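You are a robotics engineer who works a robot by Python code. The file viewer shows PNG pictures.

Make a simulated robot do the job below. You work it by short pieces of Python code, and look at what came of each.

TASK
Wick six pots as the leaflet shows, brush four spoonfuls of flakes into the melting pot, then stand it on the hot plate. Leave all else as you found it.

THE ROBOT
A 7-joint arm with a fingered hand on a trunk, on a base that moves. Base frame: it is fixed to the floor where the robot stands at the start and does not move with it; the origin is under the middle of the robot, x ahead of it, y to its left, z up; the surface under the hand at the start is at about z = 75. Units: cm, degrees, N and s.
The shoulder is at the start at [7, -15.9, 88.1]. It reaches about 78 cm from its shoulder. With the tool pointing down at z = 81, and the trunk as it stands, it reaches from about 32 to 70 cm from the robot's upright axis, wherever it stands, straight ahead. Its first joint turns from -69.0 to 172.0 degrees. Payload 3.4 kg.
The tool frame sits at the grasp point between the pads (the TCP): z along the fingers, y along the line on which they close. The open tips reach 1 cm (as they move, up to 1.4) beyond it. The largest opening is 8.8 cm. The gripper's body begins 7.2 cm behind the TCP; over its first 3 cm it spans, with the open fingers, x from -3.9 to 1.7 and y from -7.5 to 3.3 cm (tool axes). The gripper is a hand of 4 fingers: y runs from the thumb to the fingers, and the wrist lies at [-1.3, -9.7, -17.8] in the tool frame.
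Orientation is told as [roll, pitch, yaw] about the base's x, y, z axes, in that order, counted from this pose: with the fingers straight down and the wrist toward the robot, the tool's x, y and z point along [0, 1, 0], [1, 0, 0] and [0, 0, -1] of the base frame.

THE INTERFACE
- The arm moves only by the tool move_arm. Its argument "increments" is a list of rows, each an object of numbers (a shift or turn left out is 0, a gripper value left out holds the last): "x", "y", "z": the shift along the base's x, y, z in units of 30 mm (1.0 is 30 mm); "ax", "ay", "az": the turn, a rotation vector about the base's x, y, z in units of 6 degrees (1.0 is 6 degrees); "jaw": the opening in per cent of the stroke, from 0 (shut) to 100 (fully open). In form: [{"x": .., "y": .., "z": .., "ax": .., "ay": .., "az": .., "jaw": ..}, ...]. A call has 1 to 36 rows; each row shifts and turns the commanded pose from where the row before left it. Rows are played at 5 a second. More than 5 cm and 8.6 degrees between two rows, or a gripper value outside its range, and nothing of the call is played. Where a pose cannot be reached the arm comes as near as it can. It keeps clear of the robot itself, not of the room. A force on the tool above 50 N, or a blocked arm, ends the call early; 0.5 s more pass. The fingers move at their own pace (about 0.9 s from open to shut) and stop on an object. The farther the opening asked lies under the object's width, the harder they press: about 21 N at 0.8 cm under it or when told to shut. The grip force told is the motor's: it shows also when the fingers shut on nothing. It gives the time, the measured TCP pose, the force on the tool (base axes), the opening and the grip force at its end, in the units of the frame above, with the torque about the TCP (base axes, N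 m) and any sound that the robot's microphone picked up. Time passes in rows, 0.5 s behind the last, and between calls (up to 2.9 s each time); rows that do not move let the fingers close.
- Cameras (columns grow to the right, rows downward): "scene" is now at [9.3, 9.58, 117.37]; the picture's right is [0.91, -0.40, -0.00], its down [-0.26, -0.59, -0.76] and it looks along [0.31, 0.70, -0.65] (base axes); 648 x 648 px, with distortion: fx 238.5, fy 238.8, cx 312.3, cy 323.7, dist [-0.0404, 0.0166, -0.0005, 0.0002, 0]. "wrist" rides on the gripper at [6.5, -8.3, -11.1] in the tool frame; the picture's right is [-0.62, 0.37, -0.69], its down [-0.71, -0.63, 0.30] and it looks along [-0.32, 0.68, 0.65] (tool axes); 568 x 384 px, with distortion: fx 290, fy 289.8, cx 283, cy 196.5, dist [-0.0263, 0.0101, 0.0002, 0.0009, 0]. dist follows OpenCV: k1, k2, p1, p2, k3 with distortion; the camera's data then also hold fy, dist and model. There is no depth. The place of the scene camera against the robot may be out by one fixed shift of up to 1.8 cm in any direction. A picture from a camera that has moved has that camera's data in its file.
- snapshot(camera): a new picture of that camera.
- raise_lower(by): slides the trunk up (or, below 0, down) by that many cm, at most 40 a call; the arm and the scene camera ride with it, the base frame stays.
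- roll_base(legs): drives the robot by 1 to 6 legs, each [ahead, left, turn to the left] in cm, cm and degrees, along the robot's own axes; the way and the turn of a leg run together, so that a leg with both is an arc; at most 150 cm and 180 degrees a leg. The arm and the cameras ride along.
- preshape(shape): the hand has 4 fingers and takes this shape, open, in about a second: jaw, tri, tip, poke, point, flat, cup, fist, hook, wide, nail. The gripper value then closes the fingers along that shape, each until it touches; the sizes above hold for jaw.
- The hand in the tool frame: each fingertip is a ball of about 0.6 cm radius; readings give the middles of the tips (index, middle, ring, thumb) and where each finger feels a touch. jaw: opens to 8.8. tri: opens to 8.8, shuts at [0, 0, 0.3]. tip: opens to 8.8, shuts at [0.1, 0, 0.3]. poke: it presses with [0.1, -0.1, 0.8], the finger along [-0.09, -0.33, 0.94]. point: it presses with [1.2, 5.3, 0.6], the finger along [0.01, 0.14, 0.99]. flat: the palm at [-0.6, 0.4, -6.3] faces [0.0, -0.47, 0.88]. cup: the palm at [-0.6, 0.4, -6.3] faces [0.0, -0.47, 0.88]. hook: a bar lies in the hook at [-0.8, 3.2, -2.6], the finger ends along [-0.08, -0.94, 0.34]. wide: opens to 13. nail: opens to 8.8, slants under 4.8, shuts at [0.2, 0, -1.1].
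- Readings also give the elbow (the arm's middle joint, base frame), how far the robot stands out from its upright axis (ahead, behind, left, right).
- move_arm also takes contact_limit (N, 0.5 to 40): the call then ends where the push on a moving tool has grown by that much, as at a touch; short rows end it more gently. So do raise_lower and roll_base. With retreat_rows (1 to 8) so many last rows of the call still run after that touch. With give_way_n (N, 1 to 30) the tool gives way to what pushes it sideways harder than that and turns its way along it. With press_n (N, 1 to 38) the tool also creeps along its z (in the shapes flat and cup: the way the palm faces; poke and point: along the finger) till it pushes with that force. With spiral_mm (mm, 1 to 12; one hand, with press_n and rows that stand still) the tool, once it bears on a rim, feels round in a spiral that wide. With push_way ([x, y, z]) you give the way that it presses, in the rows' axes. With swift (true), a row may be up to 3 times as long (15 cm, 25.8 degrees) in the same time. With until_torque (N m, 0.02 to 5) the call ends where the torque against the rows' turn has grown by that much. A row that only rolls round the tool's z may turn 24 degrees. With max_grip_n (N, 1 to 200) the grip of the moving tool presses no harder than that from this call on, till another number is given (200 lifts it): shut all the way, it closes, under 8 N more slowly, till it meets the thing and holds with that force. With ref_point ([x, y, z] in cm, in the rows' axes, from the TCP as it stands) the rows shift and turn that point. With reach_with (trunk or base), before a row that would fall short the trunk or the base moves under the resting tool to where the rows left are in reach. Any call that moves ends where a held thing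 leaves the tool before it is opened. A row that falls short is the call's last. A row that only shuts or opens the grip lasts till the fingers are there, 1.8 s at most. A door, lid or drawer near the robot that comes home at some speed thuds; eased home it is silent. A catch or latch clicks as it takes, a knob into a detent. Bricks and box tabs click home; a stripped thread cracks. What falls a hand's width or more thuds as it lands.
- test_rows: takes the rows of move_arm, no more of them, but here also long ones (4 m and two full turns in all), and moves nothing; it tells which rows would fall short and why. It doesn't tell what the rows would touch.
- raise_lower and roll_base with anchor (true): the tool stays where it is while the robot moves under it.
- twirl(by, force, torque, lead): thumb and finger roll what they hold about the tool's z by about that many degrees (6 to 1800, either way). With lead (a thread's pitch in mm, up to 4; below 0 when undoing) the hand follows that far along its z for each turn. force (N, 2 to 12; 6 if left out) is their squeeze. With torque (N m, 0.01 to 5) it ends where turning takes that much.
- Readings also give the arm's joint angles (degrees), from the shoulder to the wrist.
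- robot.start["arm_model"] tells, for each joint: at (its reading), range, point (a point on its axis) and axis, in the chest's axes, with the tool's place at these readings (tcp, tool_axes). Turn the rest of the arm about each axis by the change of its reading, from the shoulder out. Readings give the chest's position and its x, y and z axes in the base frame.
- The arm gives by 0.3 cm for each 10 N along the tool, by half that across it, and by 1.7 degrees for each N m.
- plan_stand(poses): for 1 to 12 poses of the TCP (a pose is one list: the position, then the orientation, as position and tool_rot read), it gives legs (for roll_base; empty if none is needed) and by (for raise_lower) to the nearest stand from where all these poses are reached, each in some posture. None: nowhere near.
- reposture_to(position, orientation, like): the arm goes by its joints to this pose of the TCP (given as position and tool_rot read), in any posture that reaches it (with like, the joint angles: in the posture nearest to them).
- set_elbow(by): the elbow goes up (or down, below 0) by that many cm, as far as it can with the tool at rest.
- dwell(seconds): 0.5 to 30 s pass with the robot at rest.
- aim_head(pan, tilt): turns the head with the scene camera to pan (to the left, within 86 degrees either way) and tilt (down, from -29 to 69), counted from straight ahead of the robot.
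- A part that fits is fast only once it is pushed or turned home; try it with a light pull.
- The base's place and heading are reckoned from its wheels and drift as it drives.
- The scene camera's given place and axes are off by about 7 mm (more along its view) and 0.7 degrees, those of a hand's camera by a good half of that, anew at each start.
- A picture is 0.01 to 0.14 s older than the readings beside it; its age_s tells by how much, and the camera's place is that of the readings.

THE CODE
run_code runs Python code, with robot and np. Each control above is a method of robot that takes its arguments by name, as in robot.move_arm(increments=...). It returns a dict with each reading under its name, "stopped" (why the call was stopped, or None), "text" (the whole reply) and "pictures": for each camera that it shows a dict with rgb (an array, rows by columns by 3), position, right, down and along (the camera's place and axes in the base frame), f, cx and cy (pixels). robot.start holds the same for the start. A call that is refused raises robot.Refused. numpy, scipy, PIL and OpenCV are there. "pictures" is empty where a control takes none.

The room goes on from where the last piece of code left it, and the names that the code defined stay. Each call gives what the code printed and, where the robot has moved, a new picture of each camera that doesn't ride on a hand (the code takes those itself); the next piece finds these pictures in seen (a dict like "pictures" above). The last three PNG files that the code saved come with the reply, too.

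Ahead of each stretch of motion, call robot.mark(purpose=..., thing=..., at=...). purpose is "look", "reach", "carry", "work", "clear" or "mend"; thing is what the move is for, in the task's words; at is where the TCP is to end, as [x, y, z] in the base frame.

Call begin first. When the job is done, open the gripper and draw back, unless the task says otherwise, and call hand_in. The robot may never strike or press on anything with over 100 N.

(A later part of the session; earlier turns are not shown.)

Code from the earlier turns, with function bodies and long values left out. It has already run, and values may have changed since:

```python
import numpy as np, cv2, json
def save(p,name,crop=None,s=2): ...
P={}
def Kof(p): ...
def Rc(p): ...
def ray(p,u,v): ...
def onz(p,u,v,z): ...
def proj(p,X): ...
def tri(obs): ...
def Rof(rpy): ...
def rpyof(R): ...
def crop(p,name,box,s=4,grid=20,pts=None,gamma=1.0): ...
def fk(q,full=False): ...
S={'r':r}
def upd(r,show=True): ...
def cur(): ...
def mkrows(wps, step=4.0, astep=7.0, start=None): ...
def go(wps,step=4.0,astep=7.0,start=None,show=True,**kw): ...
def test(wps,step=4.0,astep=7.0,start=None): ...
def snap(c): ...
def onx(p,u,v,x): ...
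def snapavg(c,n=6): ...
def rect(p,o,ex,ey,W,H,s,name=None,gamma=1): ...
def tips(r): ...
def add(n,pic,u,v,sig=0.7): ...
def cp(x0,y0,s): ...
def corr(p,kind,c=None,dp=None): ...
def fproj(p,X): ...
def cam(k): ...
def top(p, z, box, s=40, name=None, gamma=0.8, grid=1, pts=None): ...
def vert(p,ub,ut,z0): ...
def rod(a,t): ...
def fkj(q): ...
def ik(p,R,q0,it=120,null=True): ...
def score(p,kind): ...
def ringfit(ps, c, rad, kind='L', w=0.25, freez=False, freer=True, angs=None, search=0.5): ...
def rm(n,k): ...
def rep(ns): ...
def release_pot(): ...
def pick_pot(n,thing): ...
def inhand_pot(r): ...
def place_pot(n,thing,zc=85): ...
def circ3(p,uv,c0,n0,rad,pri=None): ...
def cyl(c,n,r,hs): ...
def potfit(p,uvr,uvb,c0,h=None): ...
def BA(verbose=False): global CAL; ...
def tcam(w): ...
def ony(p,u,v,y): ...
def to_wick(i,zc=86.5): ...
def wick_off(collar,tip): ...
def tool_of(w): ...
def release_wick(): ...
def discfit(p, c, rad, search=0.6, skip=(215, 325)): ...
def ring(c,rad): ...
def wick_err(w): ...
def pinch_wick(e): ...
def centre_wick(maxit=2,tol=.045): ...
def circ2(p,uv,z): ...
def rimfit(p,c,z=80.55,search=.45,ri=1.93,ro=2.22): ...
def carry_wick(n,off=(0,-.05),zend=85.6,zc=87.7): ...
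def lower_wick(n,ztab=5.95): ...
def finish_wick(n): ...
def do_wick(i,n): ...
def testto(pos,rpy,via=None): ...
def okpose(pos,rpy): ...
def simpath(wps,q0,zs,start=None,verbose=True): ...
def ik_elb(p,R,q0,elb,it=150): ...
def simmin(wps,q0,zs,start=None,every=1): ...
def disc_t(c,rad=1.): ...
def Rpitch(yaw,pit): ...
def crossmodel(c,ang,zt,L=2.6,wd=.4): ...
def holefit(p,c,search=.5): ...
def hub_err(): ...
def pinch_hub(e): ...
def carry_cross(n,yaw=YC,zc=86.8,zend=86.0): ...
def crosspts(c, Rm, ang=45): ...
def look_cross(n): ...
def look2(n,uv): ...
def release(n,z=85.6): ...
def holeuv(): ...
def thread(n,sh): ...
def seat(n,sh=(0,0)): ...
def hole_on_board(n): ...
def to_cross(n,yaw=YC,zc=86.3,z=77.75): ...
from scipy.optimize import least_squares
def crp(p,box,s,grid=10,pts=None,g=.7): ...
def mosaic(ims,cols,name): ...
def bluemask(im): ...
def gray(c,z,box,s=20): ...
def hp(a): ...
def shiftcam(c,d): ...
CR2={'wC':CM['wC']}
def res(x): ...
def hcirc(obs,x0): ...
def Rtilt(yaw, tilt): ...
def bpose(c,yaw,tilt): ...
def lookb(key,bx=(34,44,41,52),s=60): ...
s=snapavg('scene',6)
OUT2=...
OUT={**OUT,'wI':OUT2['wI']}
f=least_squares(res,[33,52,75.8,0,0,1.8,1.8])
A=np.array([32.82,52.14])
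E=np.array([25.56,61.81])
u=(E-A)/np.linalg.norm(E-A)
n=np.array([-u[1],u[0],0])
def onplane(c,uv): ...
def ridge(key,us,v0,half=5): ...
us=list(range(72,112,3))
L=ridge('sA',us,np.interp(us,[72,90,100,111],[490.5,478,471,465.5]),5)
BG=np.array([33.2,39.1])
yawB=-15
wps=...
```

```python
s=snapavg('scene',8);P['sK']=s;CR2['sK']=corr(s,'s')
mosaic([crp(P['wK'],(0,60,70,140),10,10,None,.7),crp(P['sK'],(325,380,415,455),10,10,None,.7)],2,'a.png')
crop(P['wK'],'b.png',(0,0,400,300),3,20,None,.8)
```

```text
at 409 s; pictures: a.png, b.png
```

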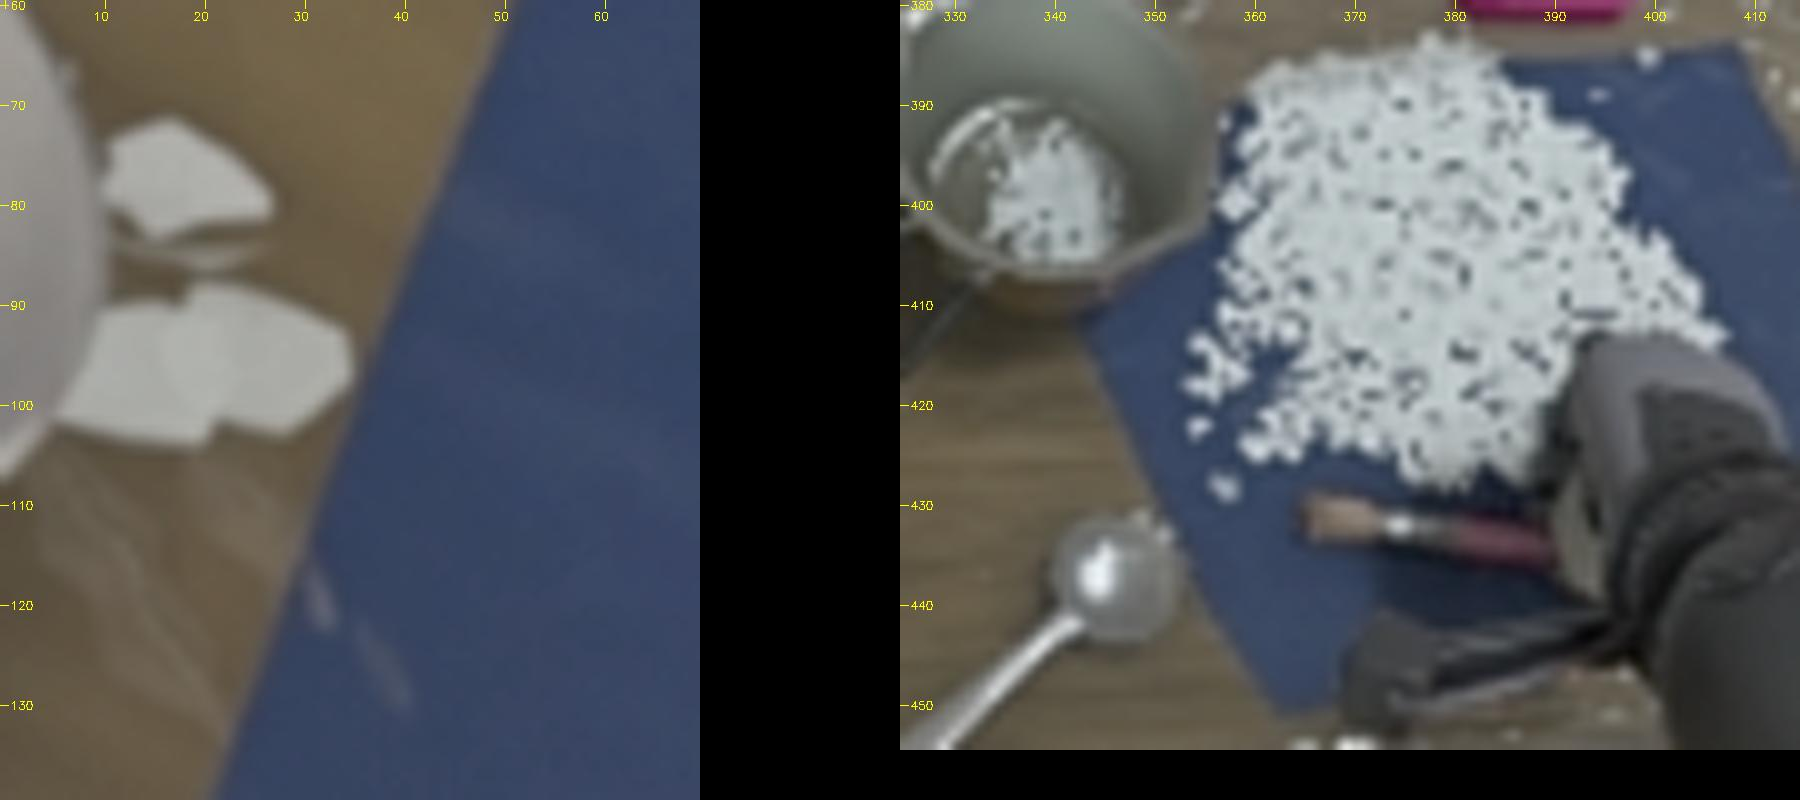

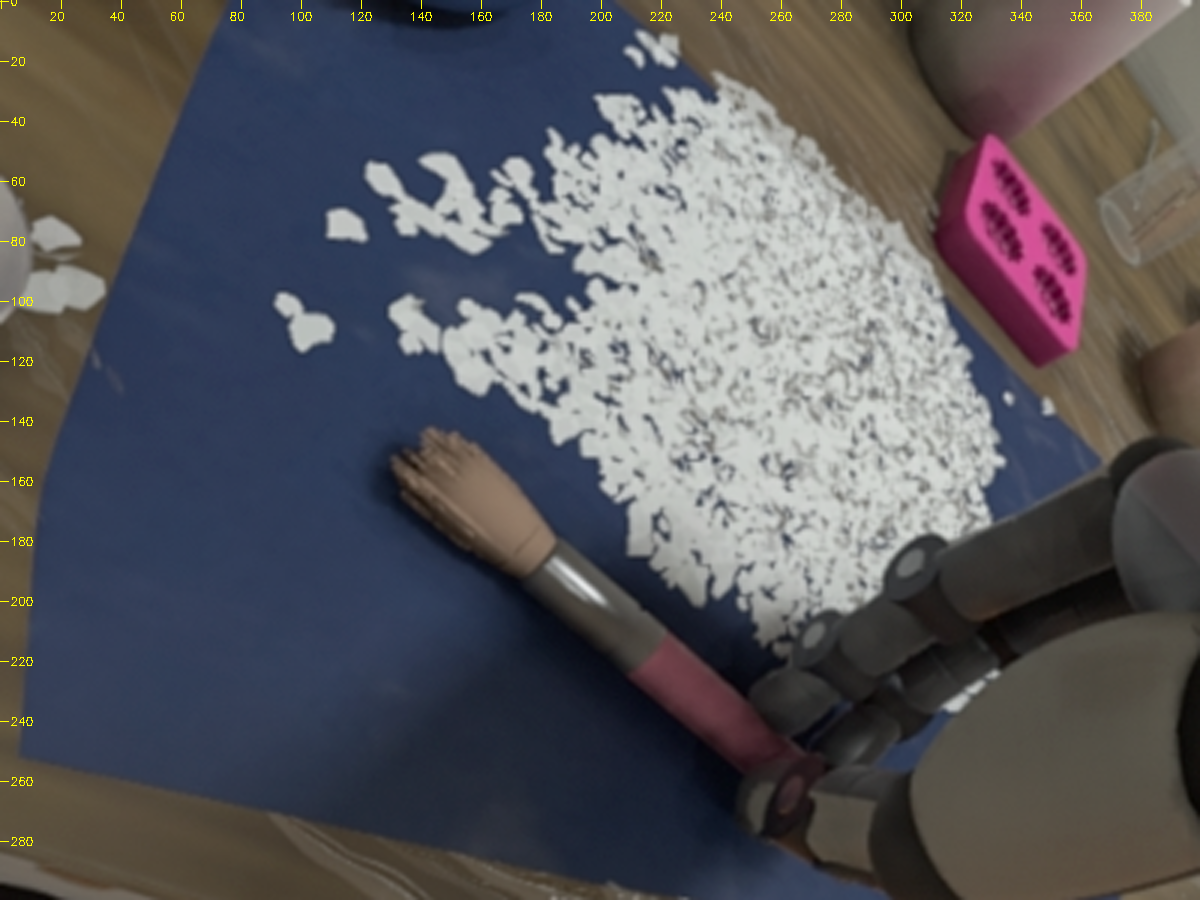

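```python
cK=shiftcam(CR2['sK'],[.1,.1])
a=top(cK,75.5,(23,37,48,65),50,None,.8,grid=1);b=top(CR2['sC'],75.5,(23,37,48,65),50,None,.8,grid=1);mosaic([a,b],2,'b.png')
A=np.array([32.62,52.42]);E=np.array([25.36,62.09]);u=(E-A)/np.linalg.norm(E-A);yawS=-np.degrees(np.arctan2(u[0],u[1]));g=A+5*u;print(g,yawS)
p,R=cur();BG=p[:2].copy()
wps=[dict(p=[p[0],p[1],p[2]+1.2],step=1.2),dict(p=[p[0]-.3,p[1]+1,80.5]),dict(p=[g[0],g[1]-3,81.5],R=[0,0,yawS]),dict(p=[g[0],g[1]-.4,80.3]),dict(p=[*g,78.6])]
r=test(wps+[dict(p=[*g,76.2])])
if 'every row is in reach' in r['text']:
    robot.mark(purpose="clear", thing="brush", at=[float(p[0]),float(p[1]),80.5])
    upd(robot.move_arm(increments=[dict(jaw=26)]),False)
    robot.mark(purpose="reach", thing="spoon", at=[float(g[0]),float(g[1]),76.25])
    go(wps)
    w=snapavg('wrist',4);P['wL']=w;CR2['wL']=corr(w,'w')
    crop(w,'a.png',(60,80,400,384),3,20,None,.8)
```

```text
[29.62 56.42] 36.89832757049377
14 every row is in reach
fingertips at the last pose, as now bent (base frame): [[29.6, 57.3, 75.8], [30.6, 56.1, 75.8], [30.5, 54.4, 81.4], [28.8, 55.7, 75.8]]
stopped: None | t=413.7 position=[29.74, 56.4, 78.59] tool_rot=[0.1, -0.2, 37.1] wrist_force=[-0.4, -0.5, -0.6] torque=[0.01, 0.02, 0.02] gripper_width=2.11 finger_force=0.1
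    joint angles: [97.1, 36.7, 27.3, 125.3, -6.5, 39.9, -69.2]
    elbow: [24.18, 31.79, 119.42]
    joints allow a turn about the tool's z of: [340.0, -230.0]
at 414 s; pictures: scene, b.png, a.png
```

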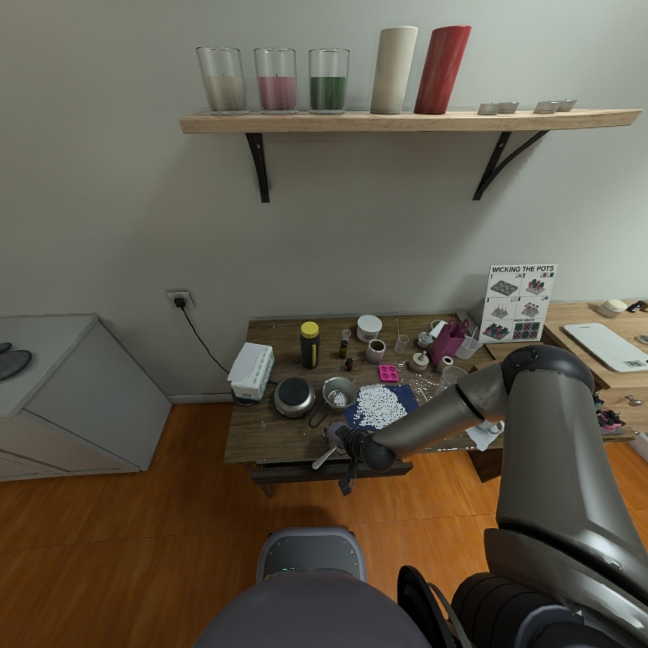

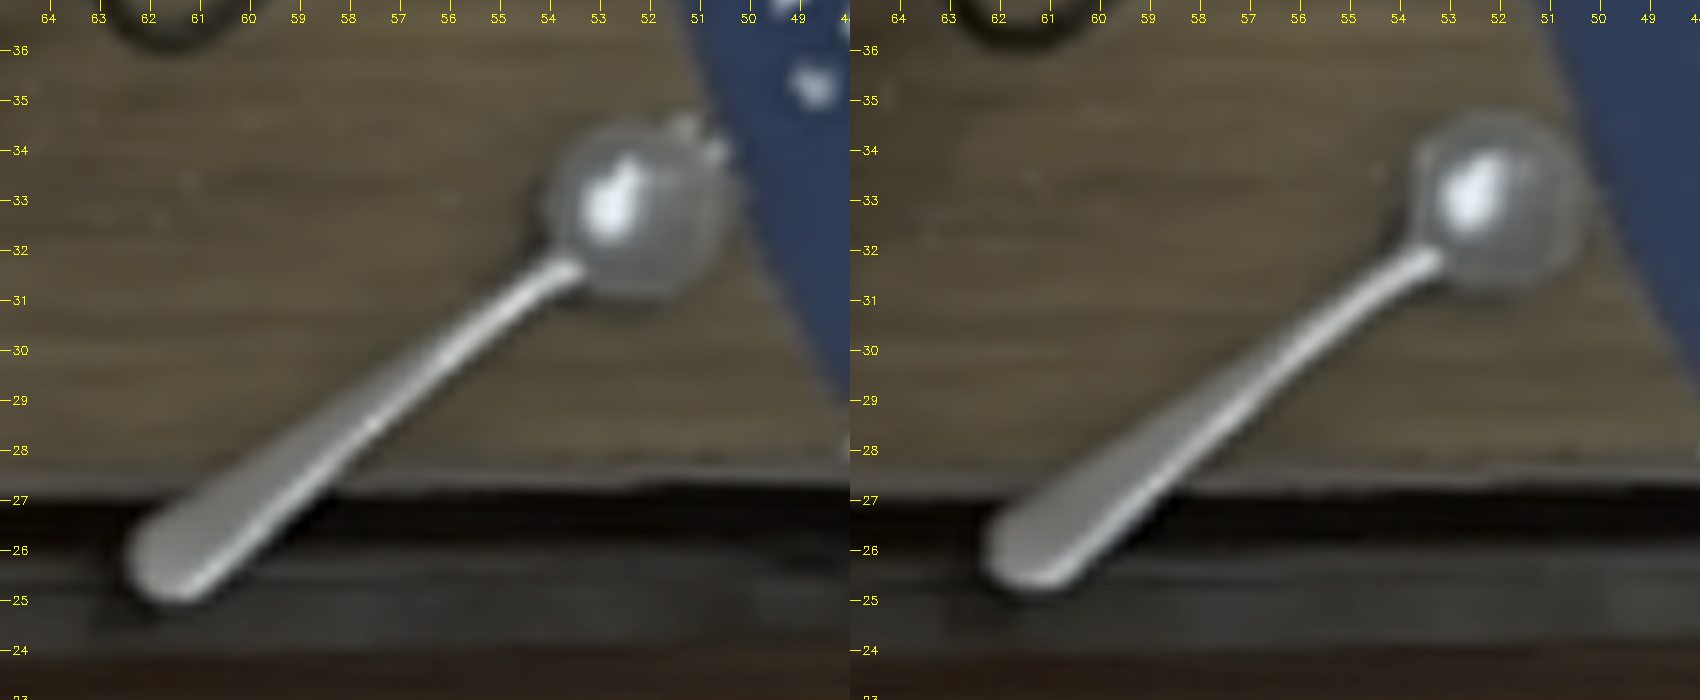

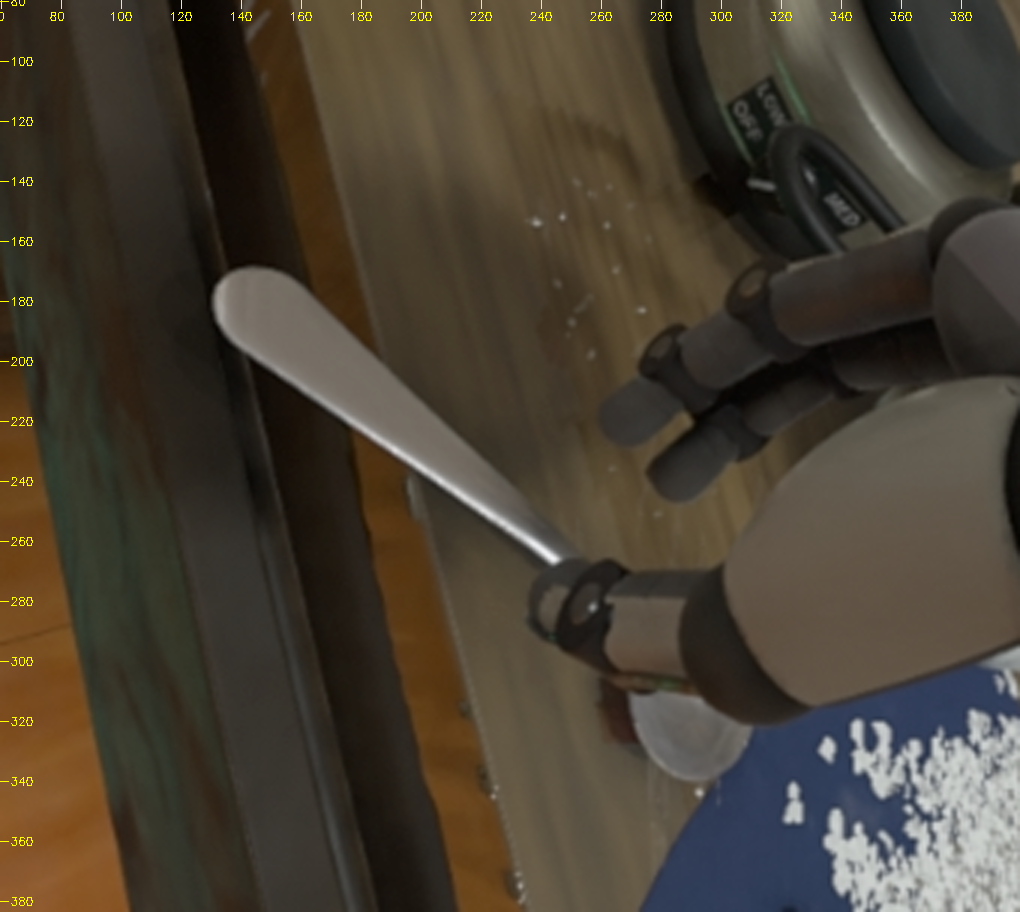

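```python
crop(P['wL'],'a.png',(120,160,270,280),8,10,None,.7)
cL=CR2['wL'];pt,Rt=tool_of(P['wL']);print(pt)
# edges of the handle in wL
im=P['wL']['rgb'].astype(float);g=im[...,2]
def edges(uu,v0,half=24):
    col=cv2.GaussianBlur(g,(0,0),.6)[v0-half:v0+half,uu];d=np.gradient(col);i=d.argmax();j=d.argmin()
    return v0-half+i,v0-half+j
for uu,v0 in [(160,190),(175,203),(190,216),(205,228),(220,241),(235,254),(242,260)]:
    a,b=edges(uu,v0,24 if uu<210 else 13);vv=(a+b)/2
    out=[]
    for z in (75.0,75.5,76.0):
        X=onz(cL,uu,vv,z);out.append(np.round([(X[:2]-A)@u,(X[:2]-A)@np.array([u[1],-u[0]])],2))
    print(uu,a,b,out)
# head view centre line
for q in [(25.85,61.55),(27.1,59.75),(28.6,57.7),(30.5,55.1)]:
    uv=proj(cK,np.array([*q,75.5]))[0]
    print([np.round([(onz(cK,*uv,z)[:2]-A)@u,(onz(cK,*uv,z)[:2]-A)@np.array([u[1],-u[0]])],2) for z in (75,75.5,76)])
```

```text
[29.58 56.37 78.48]
160 175 210 [array([10.51, -0.  ]), array([10.53, -0.29]), array([10.56, -0.57])]
175 189 220 [array([9.51, 0.1 ]), array([ 9.57, -0.18]), array([ 9.62, -0.47])]
190 227 230 [array([ 8.02, -0.32]), array([ 8.13, -0.6 ]), array([ 8.24, -0.87])]
205 237 240 [array([ 6.99, -0.13]), array([ 7.14, -0.41]), array([ 7.28, -0.69])]
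220 247 251 [array([5.89, 0.04]), array([ 6.07, -0.24]), array([ 6.25, -0.53])]
235 257 261 [array([4.73, 0.25]), array([ 4.96, -0.04]), array([ 5.18, -0.33])]
242 262 266 [array([4.16, 0.34]), array([4.4 , 0.04]), array([ 4.64, -0.25])]
[array([11.29,  0.16]), array([11.37,  0.07]), array([11.45, -0.03])]
[array([9.08, 0.08]), array([ 9.18, -0.01]), array([ 9.27, -0.11])]
[array([6.52, 0.05]), array([ 6.64, -0.05]), array([ 6.75, -0.14])]
[array([3.28, 0.01]), array([ 3.42, -0.09]), array([ 3.55, -0.18])]
at 414 s; pictures: a.png
```

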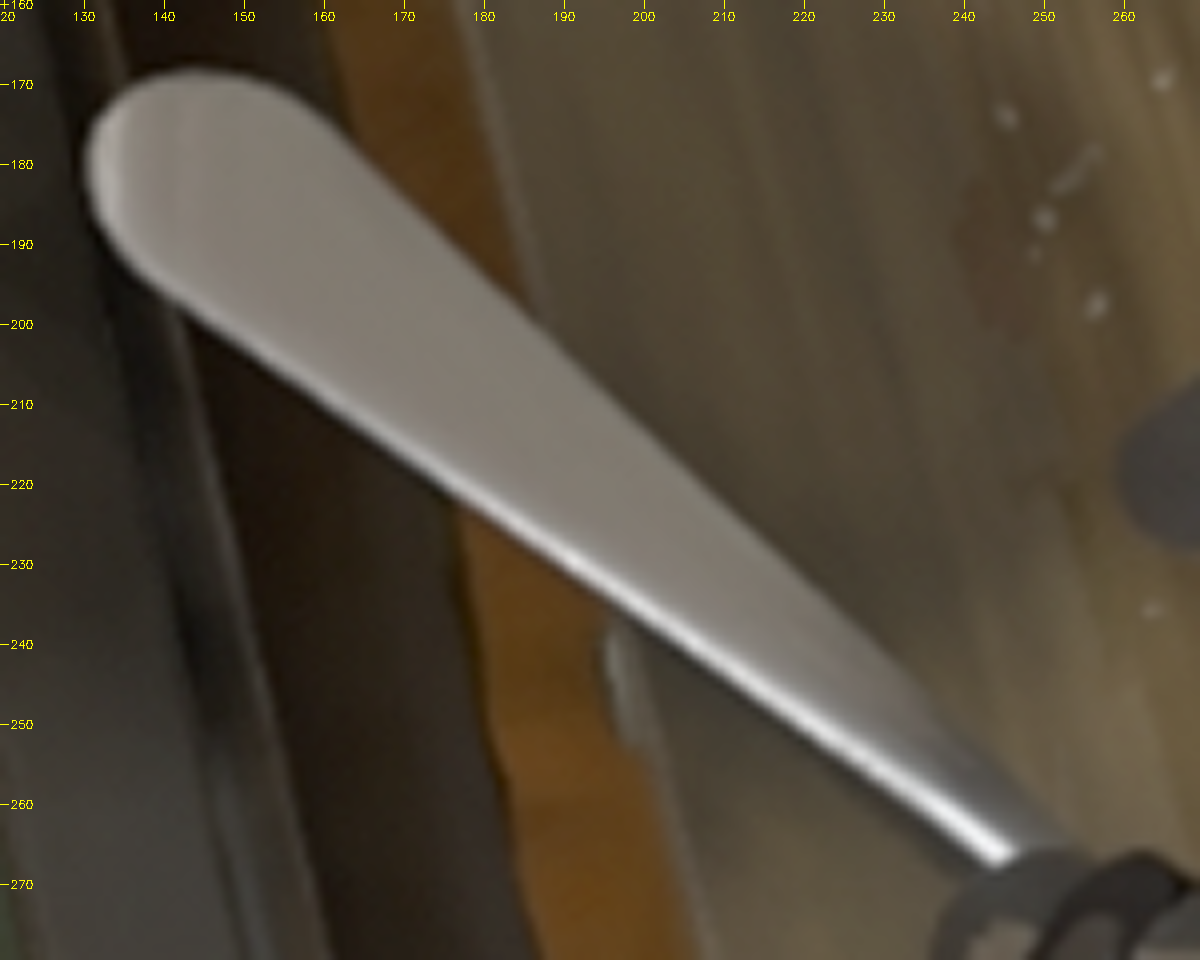

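```python
p,R=cur()
go([dict(p=[p[0],p[1],p[2]-1.2],step=1.2),dict(p=[p[0],p[1],p[2]-2.27],step=.55)],contact_limit=6)
w=snapavg('wrist',3);P['wM']=w;CR2['wM']=corr(w,'w');pt,Rt=tool_of(w);print(pt)
tc=tcam(w)
crop(w,'a.png',(130,140,360,340),5,10,fproj(tc,np.array([[x,0,.33+max(0,x-.3)*.24] for x in range(-1,7)])),.7)
```

```text
stopped: None | t=415.0 position=[29.7, 56.45, 76.33] tool_rot=[0.2, -0.2, 36.9] wrist_force=[-0.2, -0.1, 0.6] torque=[-0.02, -0.01, 0.03] gripper_width=2.11 finger_force=0.1
    joint angles: [92.4, 35.8, 28.4, 121.5, -9.4, 39.9, -67.7]
    elbow: [24.8, 32.13, 117.59]
    joints allow a turn about the tool's z of: [340.0, -230.0]
[29.49 56.42 76.37]
at 415 s; pictures: scene, a.png
```

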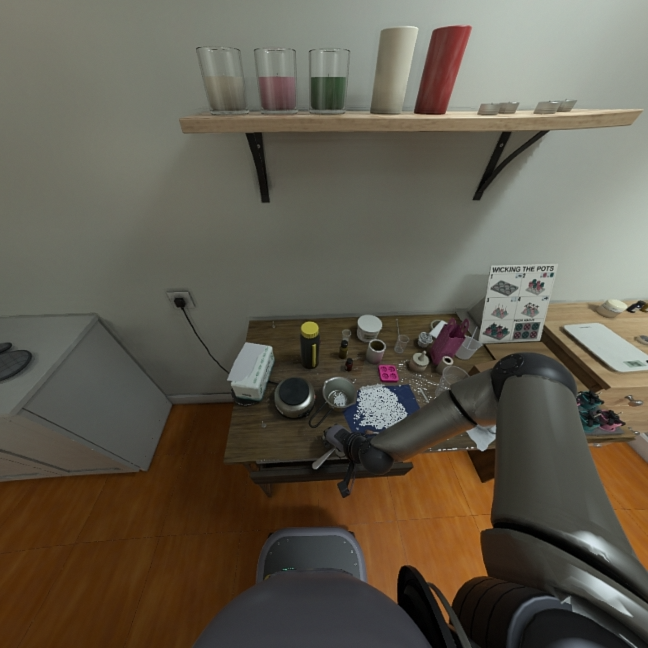

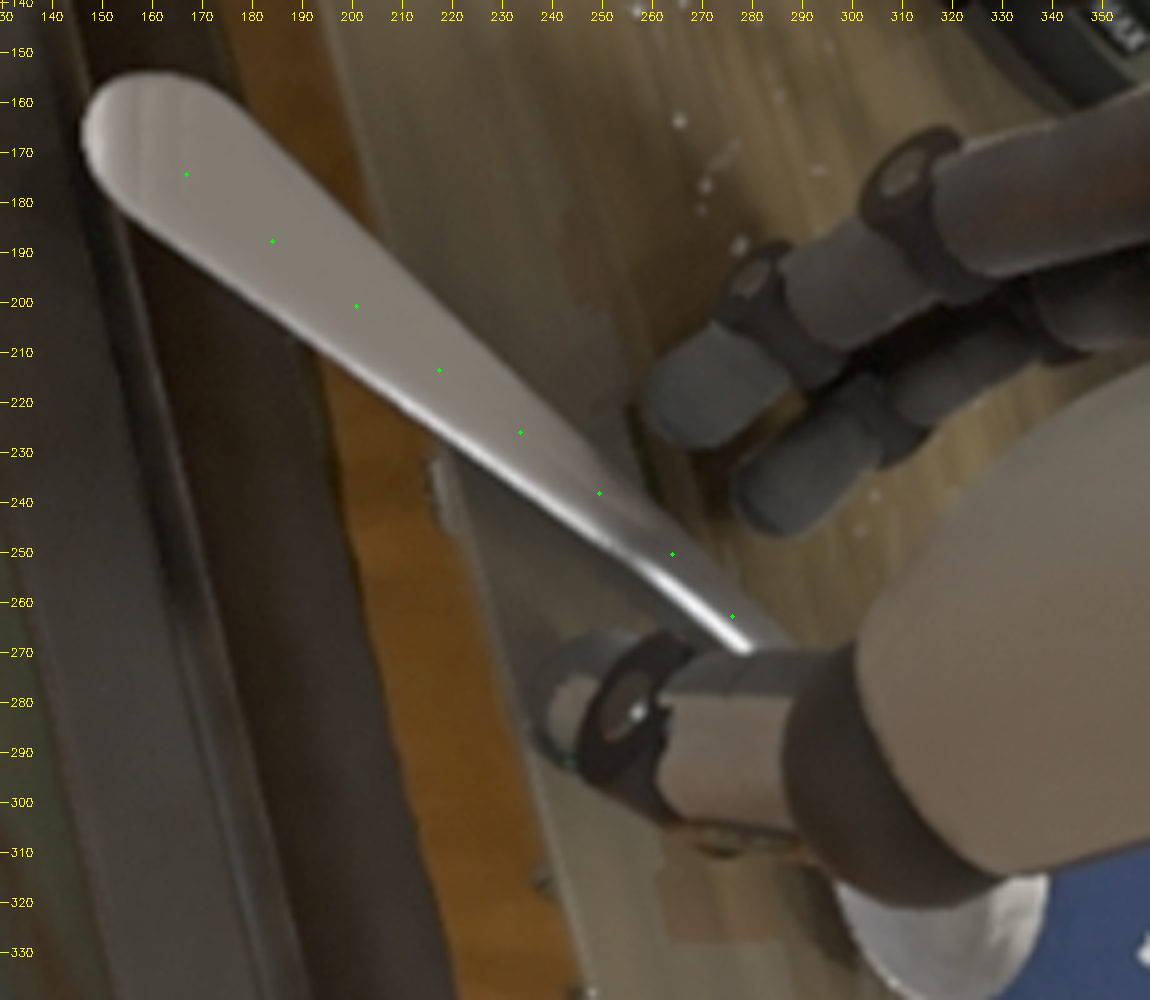

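```python
r=upd(robot.move_arm(increments=[dict(z=-.1/3),dict(jaw=0),dict(),dict()],max_grip_n=4));print(r['fingertips'])
w=snapavg('wrist',3);P['wN']=w;CR2['wN']=corr(w,'w');pt,Rt=tool_of(w);print(pt)
crop(w,'a.png',(130,140,360,350),5,10,fproj(tc,np.array([[x,0,.33+max(0,x-.3)*.24] for x in range(-1,7)])),.7)
```

```text
stopped: None | t=416.7 position=[29.73, 56.39, 76.18] tool_rot=[0.2, -0.2, 36.9] wrist_force=[0.0, 0.7, 1.0] torque=[-0.01, 0.0, 0.0] gripper_width=0.09 finger_force=4.1
    mean force: [0.11, -0.16, 0.39]
    touch: [[0.68, 0.04, 0.19], [-0.82, 0.25, 0.0], -, [0.15, -0.1, 0.31]]
    joint angles: [92.1, 35.7, 28.5, 121.2, -9.5, 39.9, -67.6]
    elbow: [24.56, 32.04, 117.28]
    joints allow a turn about the tool's z of: [340.0, -230.0]
[[0.74, 0.5, 0.28], [-0.76, 0.6, 0.3], [-2.1, -0.54, -5.13], [-0.02, -0.57, 0.21]]
[29.72 56.34 76.25]
at 417 s; pictures: scene, a.png
```

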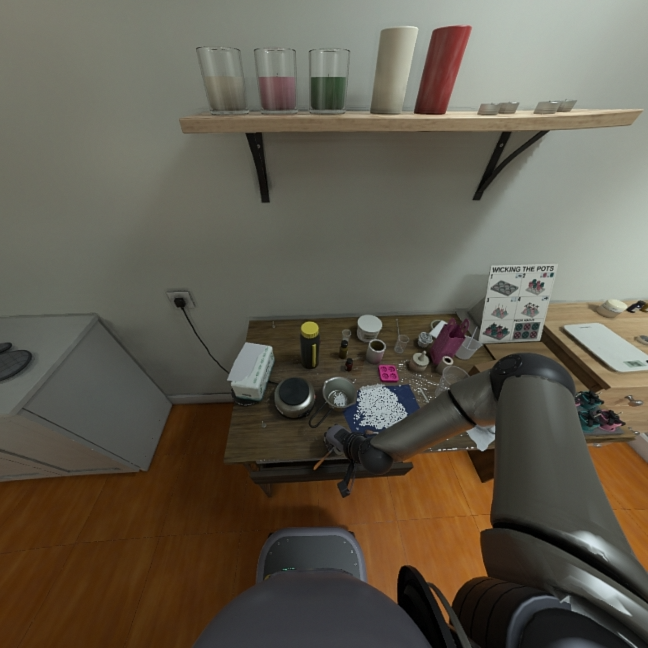

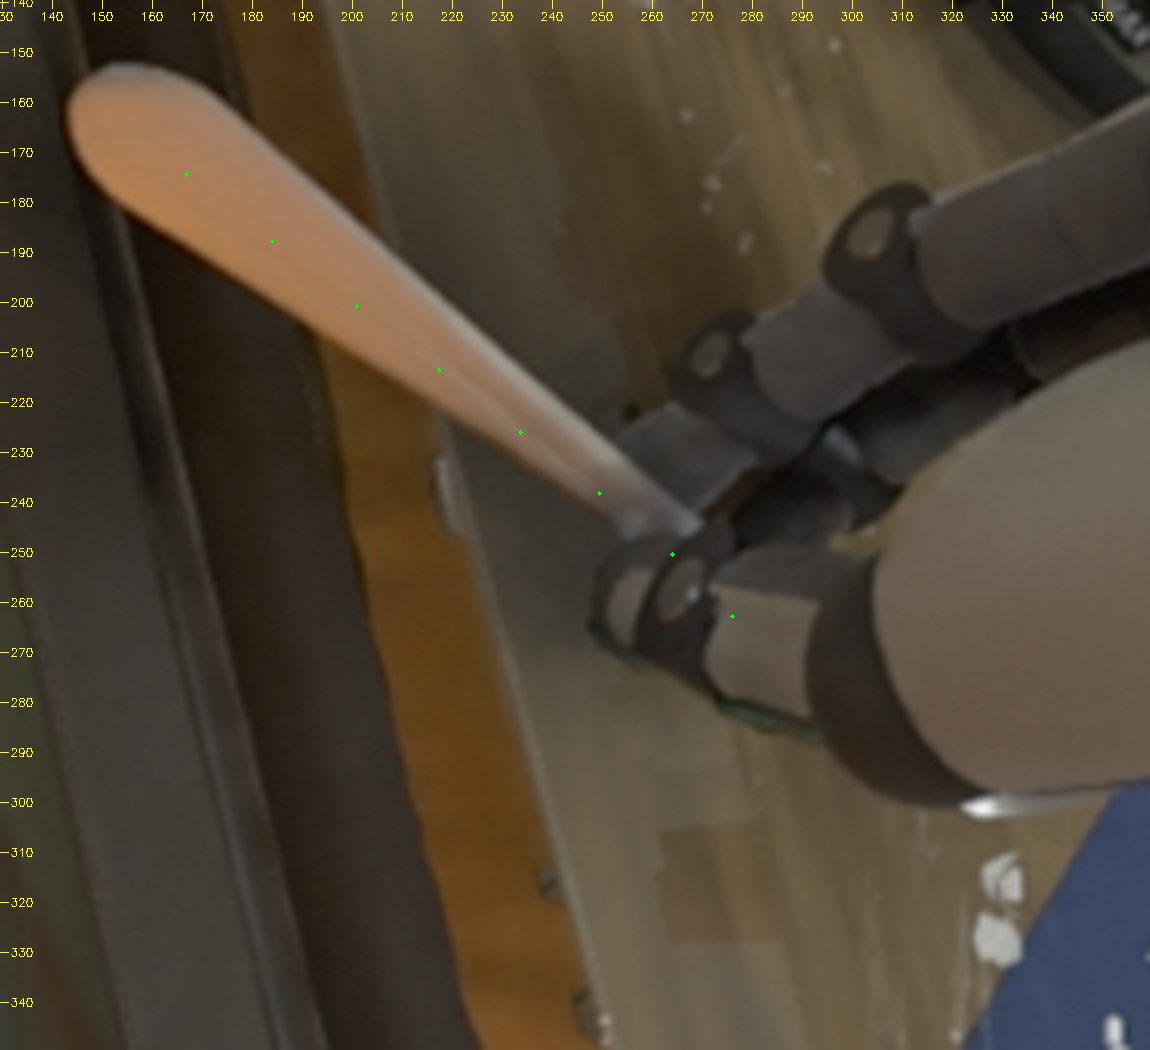

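```python
s=snapavg('scene',8);P['sN']=s;CR2['sN']=corr(s,'s')
mosaic([crp(P['sN'],(305,410,375,480),11,10,None,.55),crp(P['wN'],(290,260,400,370),7,10,None,.6)],2,'a.png')
print(S['r']['text'])
```

```text
t: 416.7
position: [29.73, 56.39, 76.18]
tool_rot: [0.2, -0.2, 36.9]
wrist_force: [0.0, 0.7, 1.0]
mean force: [0.11, -0.16, 0.39]
torque: [-0.01, 0.0, 0.0]
gripper_width: 0.09
finger_force: 4.1
shape: tri
fingertips: [[0.74, 0.5, 0.28], [-0.76, 0.6, 0.3], [-2.1, -0.54, -5.13], [-0.02, -0.57, 0.21]]
touch: [[0.68, 0.04, 0.19], [-0.82, 0.25, 0.0], -, [0.15, -0.1, 0.31]]
joint angles: [92.1, 35.7, 28.5, 121.2, -9.5, 39.9, -67.6]
elbow: [24.56, 32.04, 117.28]
joints allow a turn about the tool's z of: [340.0, -230.0]
trunk travel left (down, up): [-81.3, 2.7]
robot x, y, heading: [-5.35, 63.24, -0.9]
stands out: [40.0, 25.6, 25.0, 38.5]
chest position: [-5.46, 63.37, 118.99]
chest axes: [[0.9999, -0.0171, -0.0005], [0.0171, 0.9999, 0.0011], [0.0005, -0.0011, 1.0]]
head pan, tilt: [0.0, 45.1]
at 417 s; pictures: a.png
```

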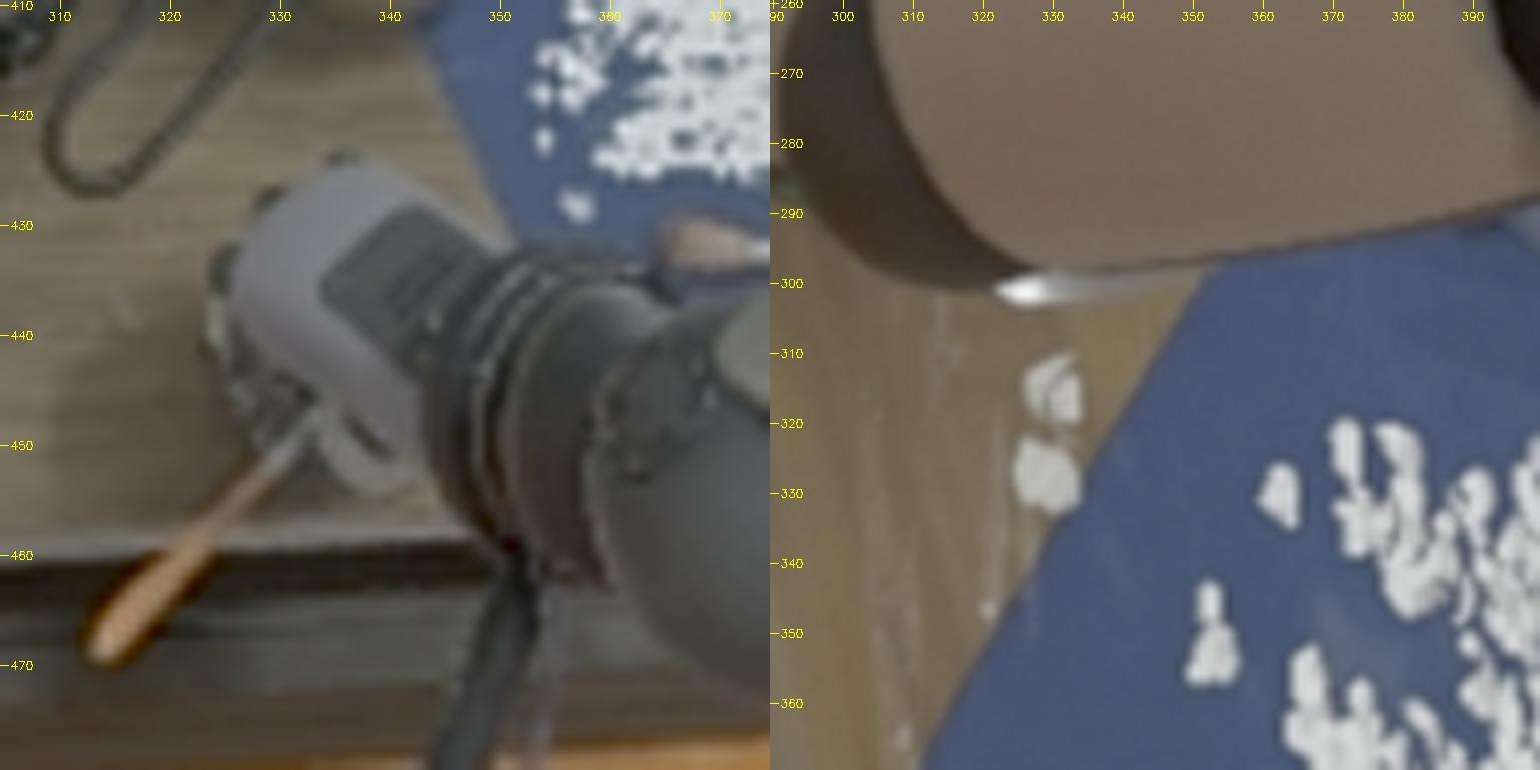

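```python
p,R=cur()
robot.mark(purpose="mend", thing="spoon", at=[float(p[0]),float(p[1]),76.3])
r=upd(robot.move_arm(increments=[dict(jaw=5),dict(jaw=9),dict(jaw=14),dict(jaw=26)]));print(r['fingertips'])
w=snapavg('wrist',3);P['wO']=w;CR2['wO']=corr(w,'w');pt,Rt=tool_of(w);print(pt)
crop(w,'a.png',(120,130,370,360),4,10,fproj(tc,np.array([[x,0,.2+max(0,x-.3)*.24] for x in range(-1,7)])),.7)
```

```text
stopped: None | t=418.5 position=[29.73, 56.39, 76.17] tool_rot=[0.2, -0.2, 36.9] wrist_force=[0.7, 0.7, -0.1] torque=[0.02, -0.02, 0.01] gripper_width=2.26 finger_force=0.1
    mean force: [-0.1, -0.1, -0.17]
    joint angles: [92.1, 35.7, 28.5, 121.2, -9.5, 39.9, -67.6]
    elbow: [24.56, 32.04, 117.28]
    joints allow a turn about the tool's z of: [340.0, -230.0]
[[0.8, 1.65, 0.27], [-0.7, 1.66, 0.32], [-2.01, -0.67, -4.71], [0.05, -1.81, 0.16]]
[29.72 56.34 76.25]
at 419 s; pictures: scene, a.png
```

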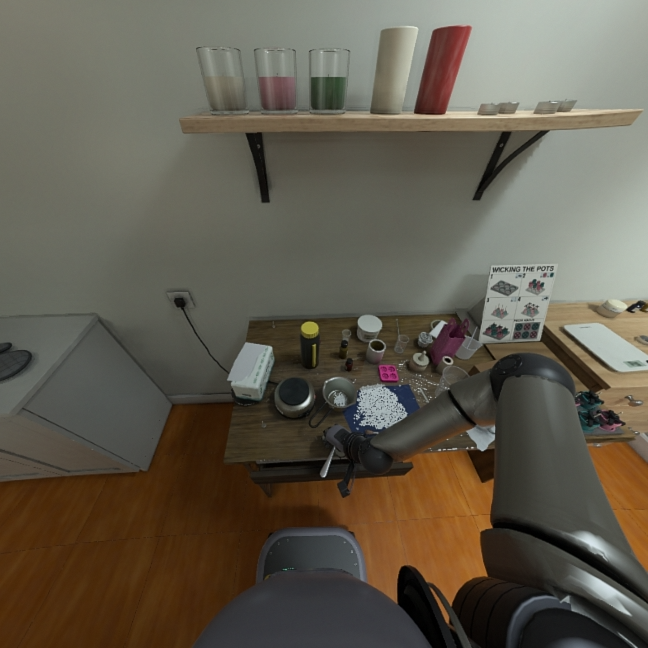

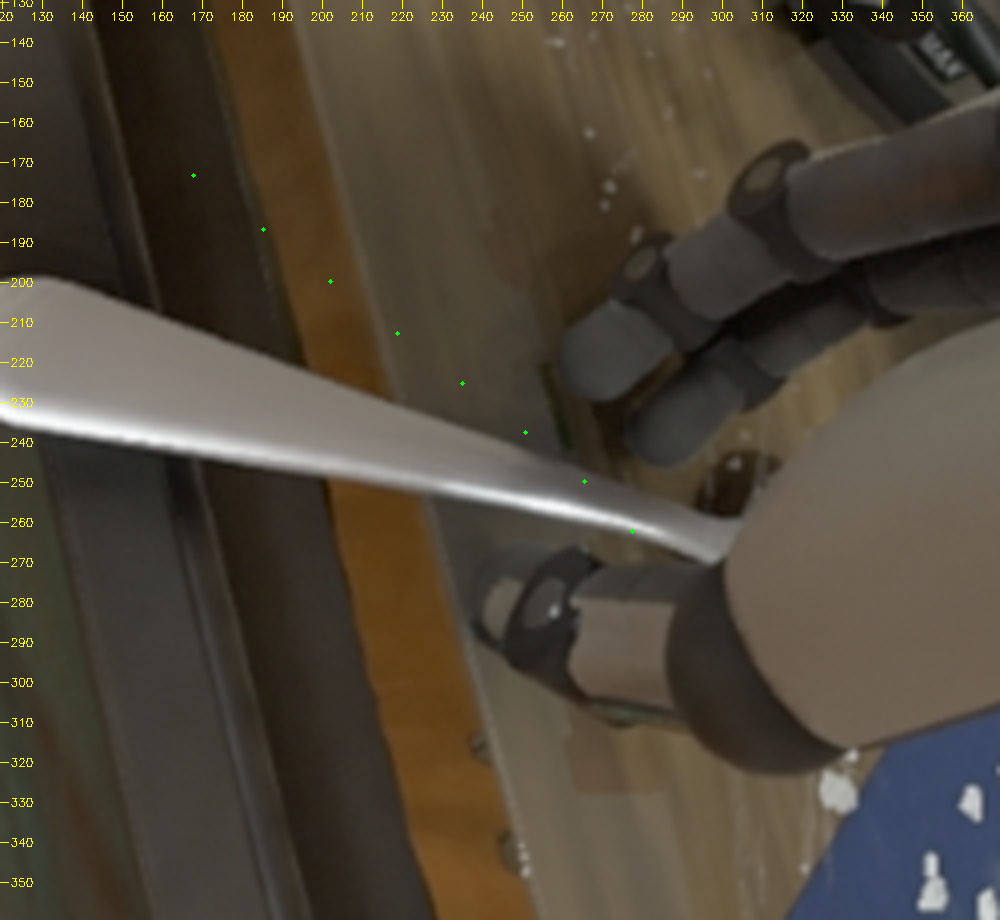

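```python
go([dict(p=[p[0],p[1],79.2],step=1.5)],show=False)
upd(robot.preshape(shape='nail'));print(S['r']['fingertips'])
w=snapavg('wrist',3);P['wP']=w;CR2['wP']=corr(w,'w');pt,Rt=tool_of(w);print(pt)
crop(w,'a.png',(40,130,400,384),3,20,None,.7)
s=snapavg('scene',8);P['sP']=s;CR2['sP']=shiftcam(corr(s,'s'),[.1,.1])
mosaic([top(CR2[k],75.5,(21,37,48,63),40,None,.7,grid=1) for k in ['wP','sP']],2,'b.png')
```

```text
stopped: None | t=420.5 position=[29.59, 56.3, 79.2] tool_rot=[0.2, -0.2, 36.9] wrist_force=[-0.3, -0.1, 0.3] torque=[0.01, 0.01, 0.0] gripper_width=7.97 finger_force=0.0
    joint angles: [99.0, 36.5, 26.4, 126.8, -6.0, 40.1, -68.7]
    elbow: [24.22, 31.52, 120.31]
[[0.13, 4.52, 0.29], [-0.74, -0.39, -3.72], [-2.01, -0.67, -4.71], [0.09, -4.9, 0.27]]
[29.56 56.26 79.17]
at 421 s; pictures: scene, a.png, b.png
```

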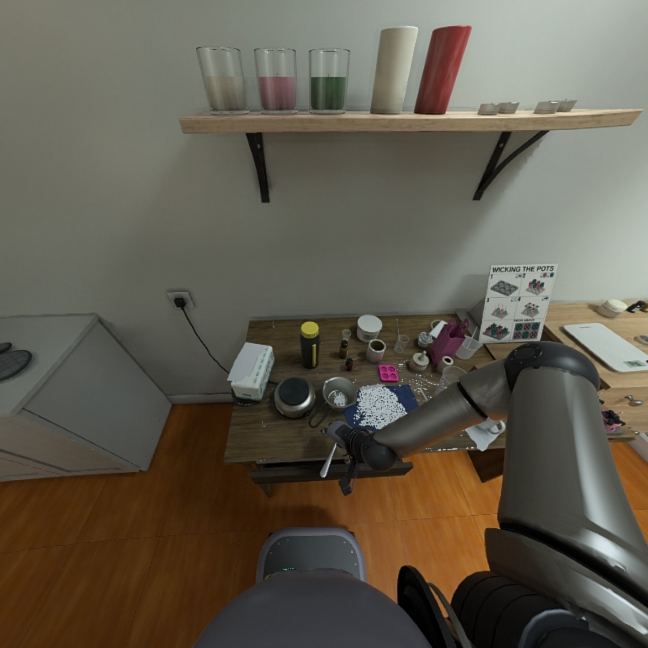

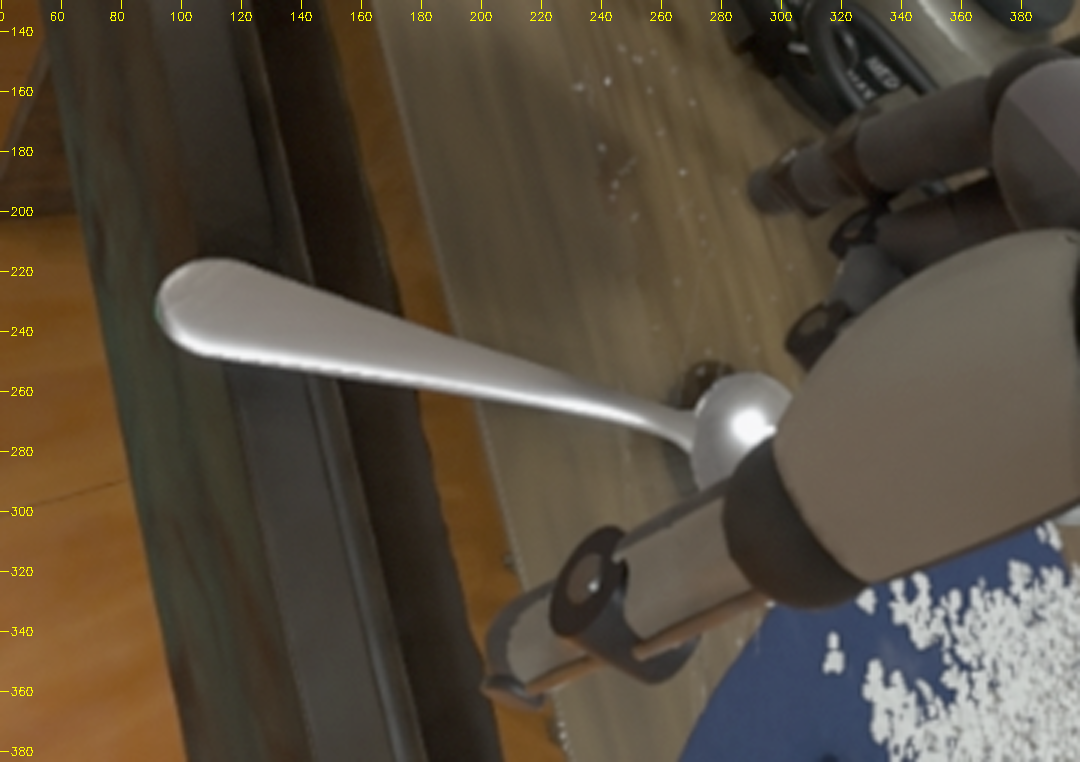

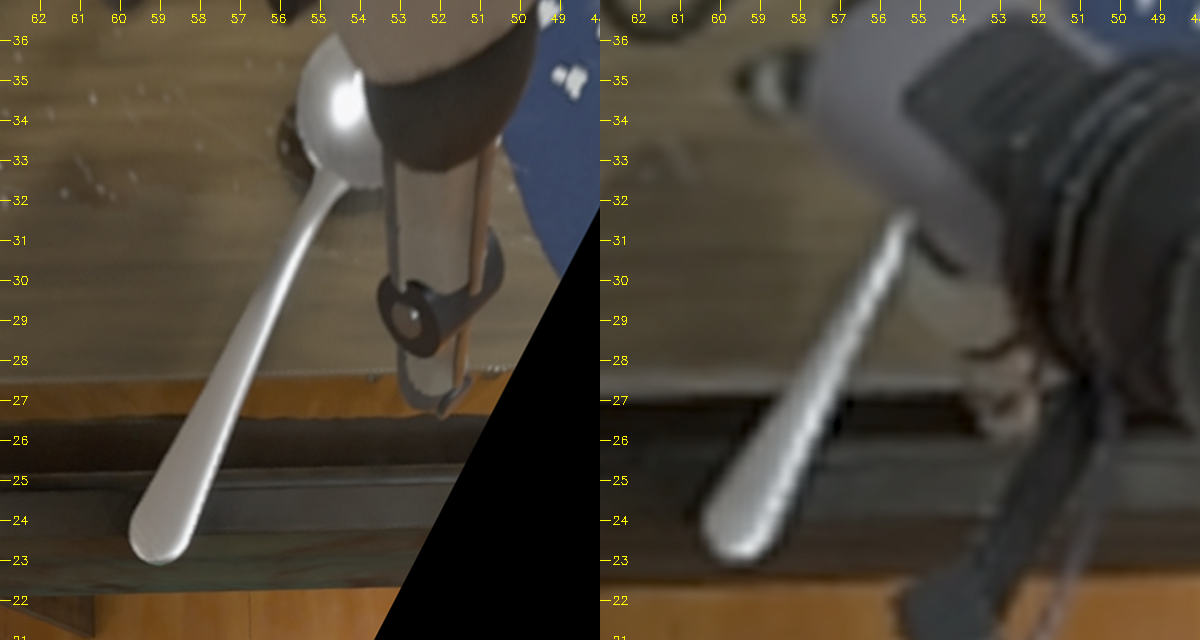

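```python
A=np.array([33.98,53.8]);u=np.array([-.874,.486]);yawS=61;g=A+5*u
robot.mark(purpose="reach", thing="spoon", at=[float(g[0]),float(g[1]),75.8])
go([dict(p=[*g,77.6],R=[0,0,yawS],jaw=21),dict(p=[*g,77.6],n=1)]);print(S['r']['fingertips'])
w=snapavg('wrist',4);P['wQ']=w;CR2['wQ']=corr(w,'w');pt,Rt=tool_of(w);print(pt)
ft=np.array(S['r']['fingertips'])
crop(w,'a.png',(120,150,360,360),4,10,fproj(tc,ft[[0,3]]),.7)
crop(w,'b.png',(230,190,320,310),9,10,fproj(tc,ft[[0,3]]),.5)
```

```text
stopped: None | t=422.3 position=[29.74, 56.19, 77.61] tool_rot=[0.1, 0.0, 61.2] wrist_force=[-0.9, 0.3, -0.2] torque=[0.01, -0.03, 0.0] gripper_width=2.37 finger_force=2.8
    joint angles: [98.4, 37.4, 25.8, 118.1, -20.0, 17.9, -76.0]
    elbow: [24.25, 30.91, 120.12]
    joints allow a turn about the tool's z of: [360.0, -210.0]
[[0.15, 1.54, -0.97], [-0.66, -0.35, -3.89], [-2.08, -0.54, -4.57], [0.14, -1.79, -1.1]]
[29.55 56.32 77.66]
at 422 s; pictures: scene, a.png, b.png
```

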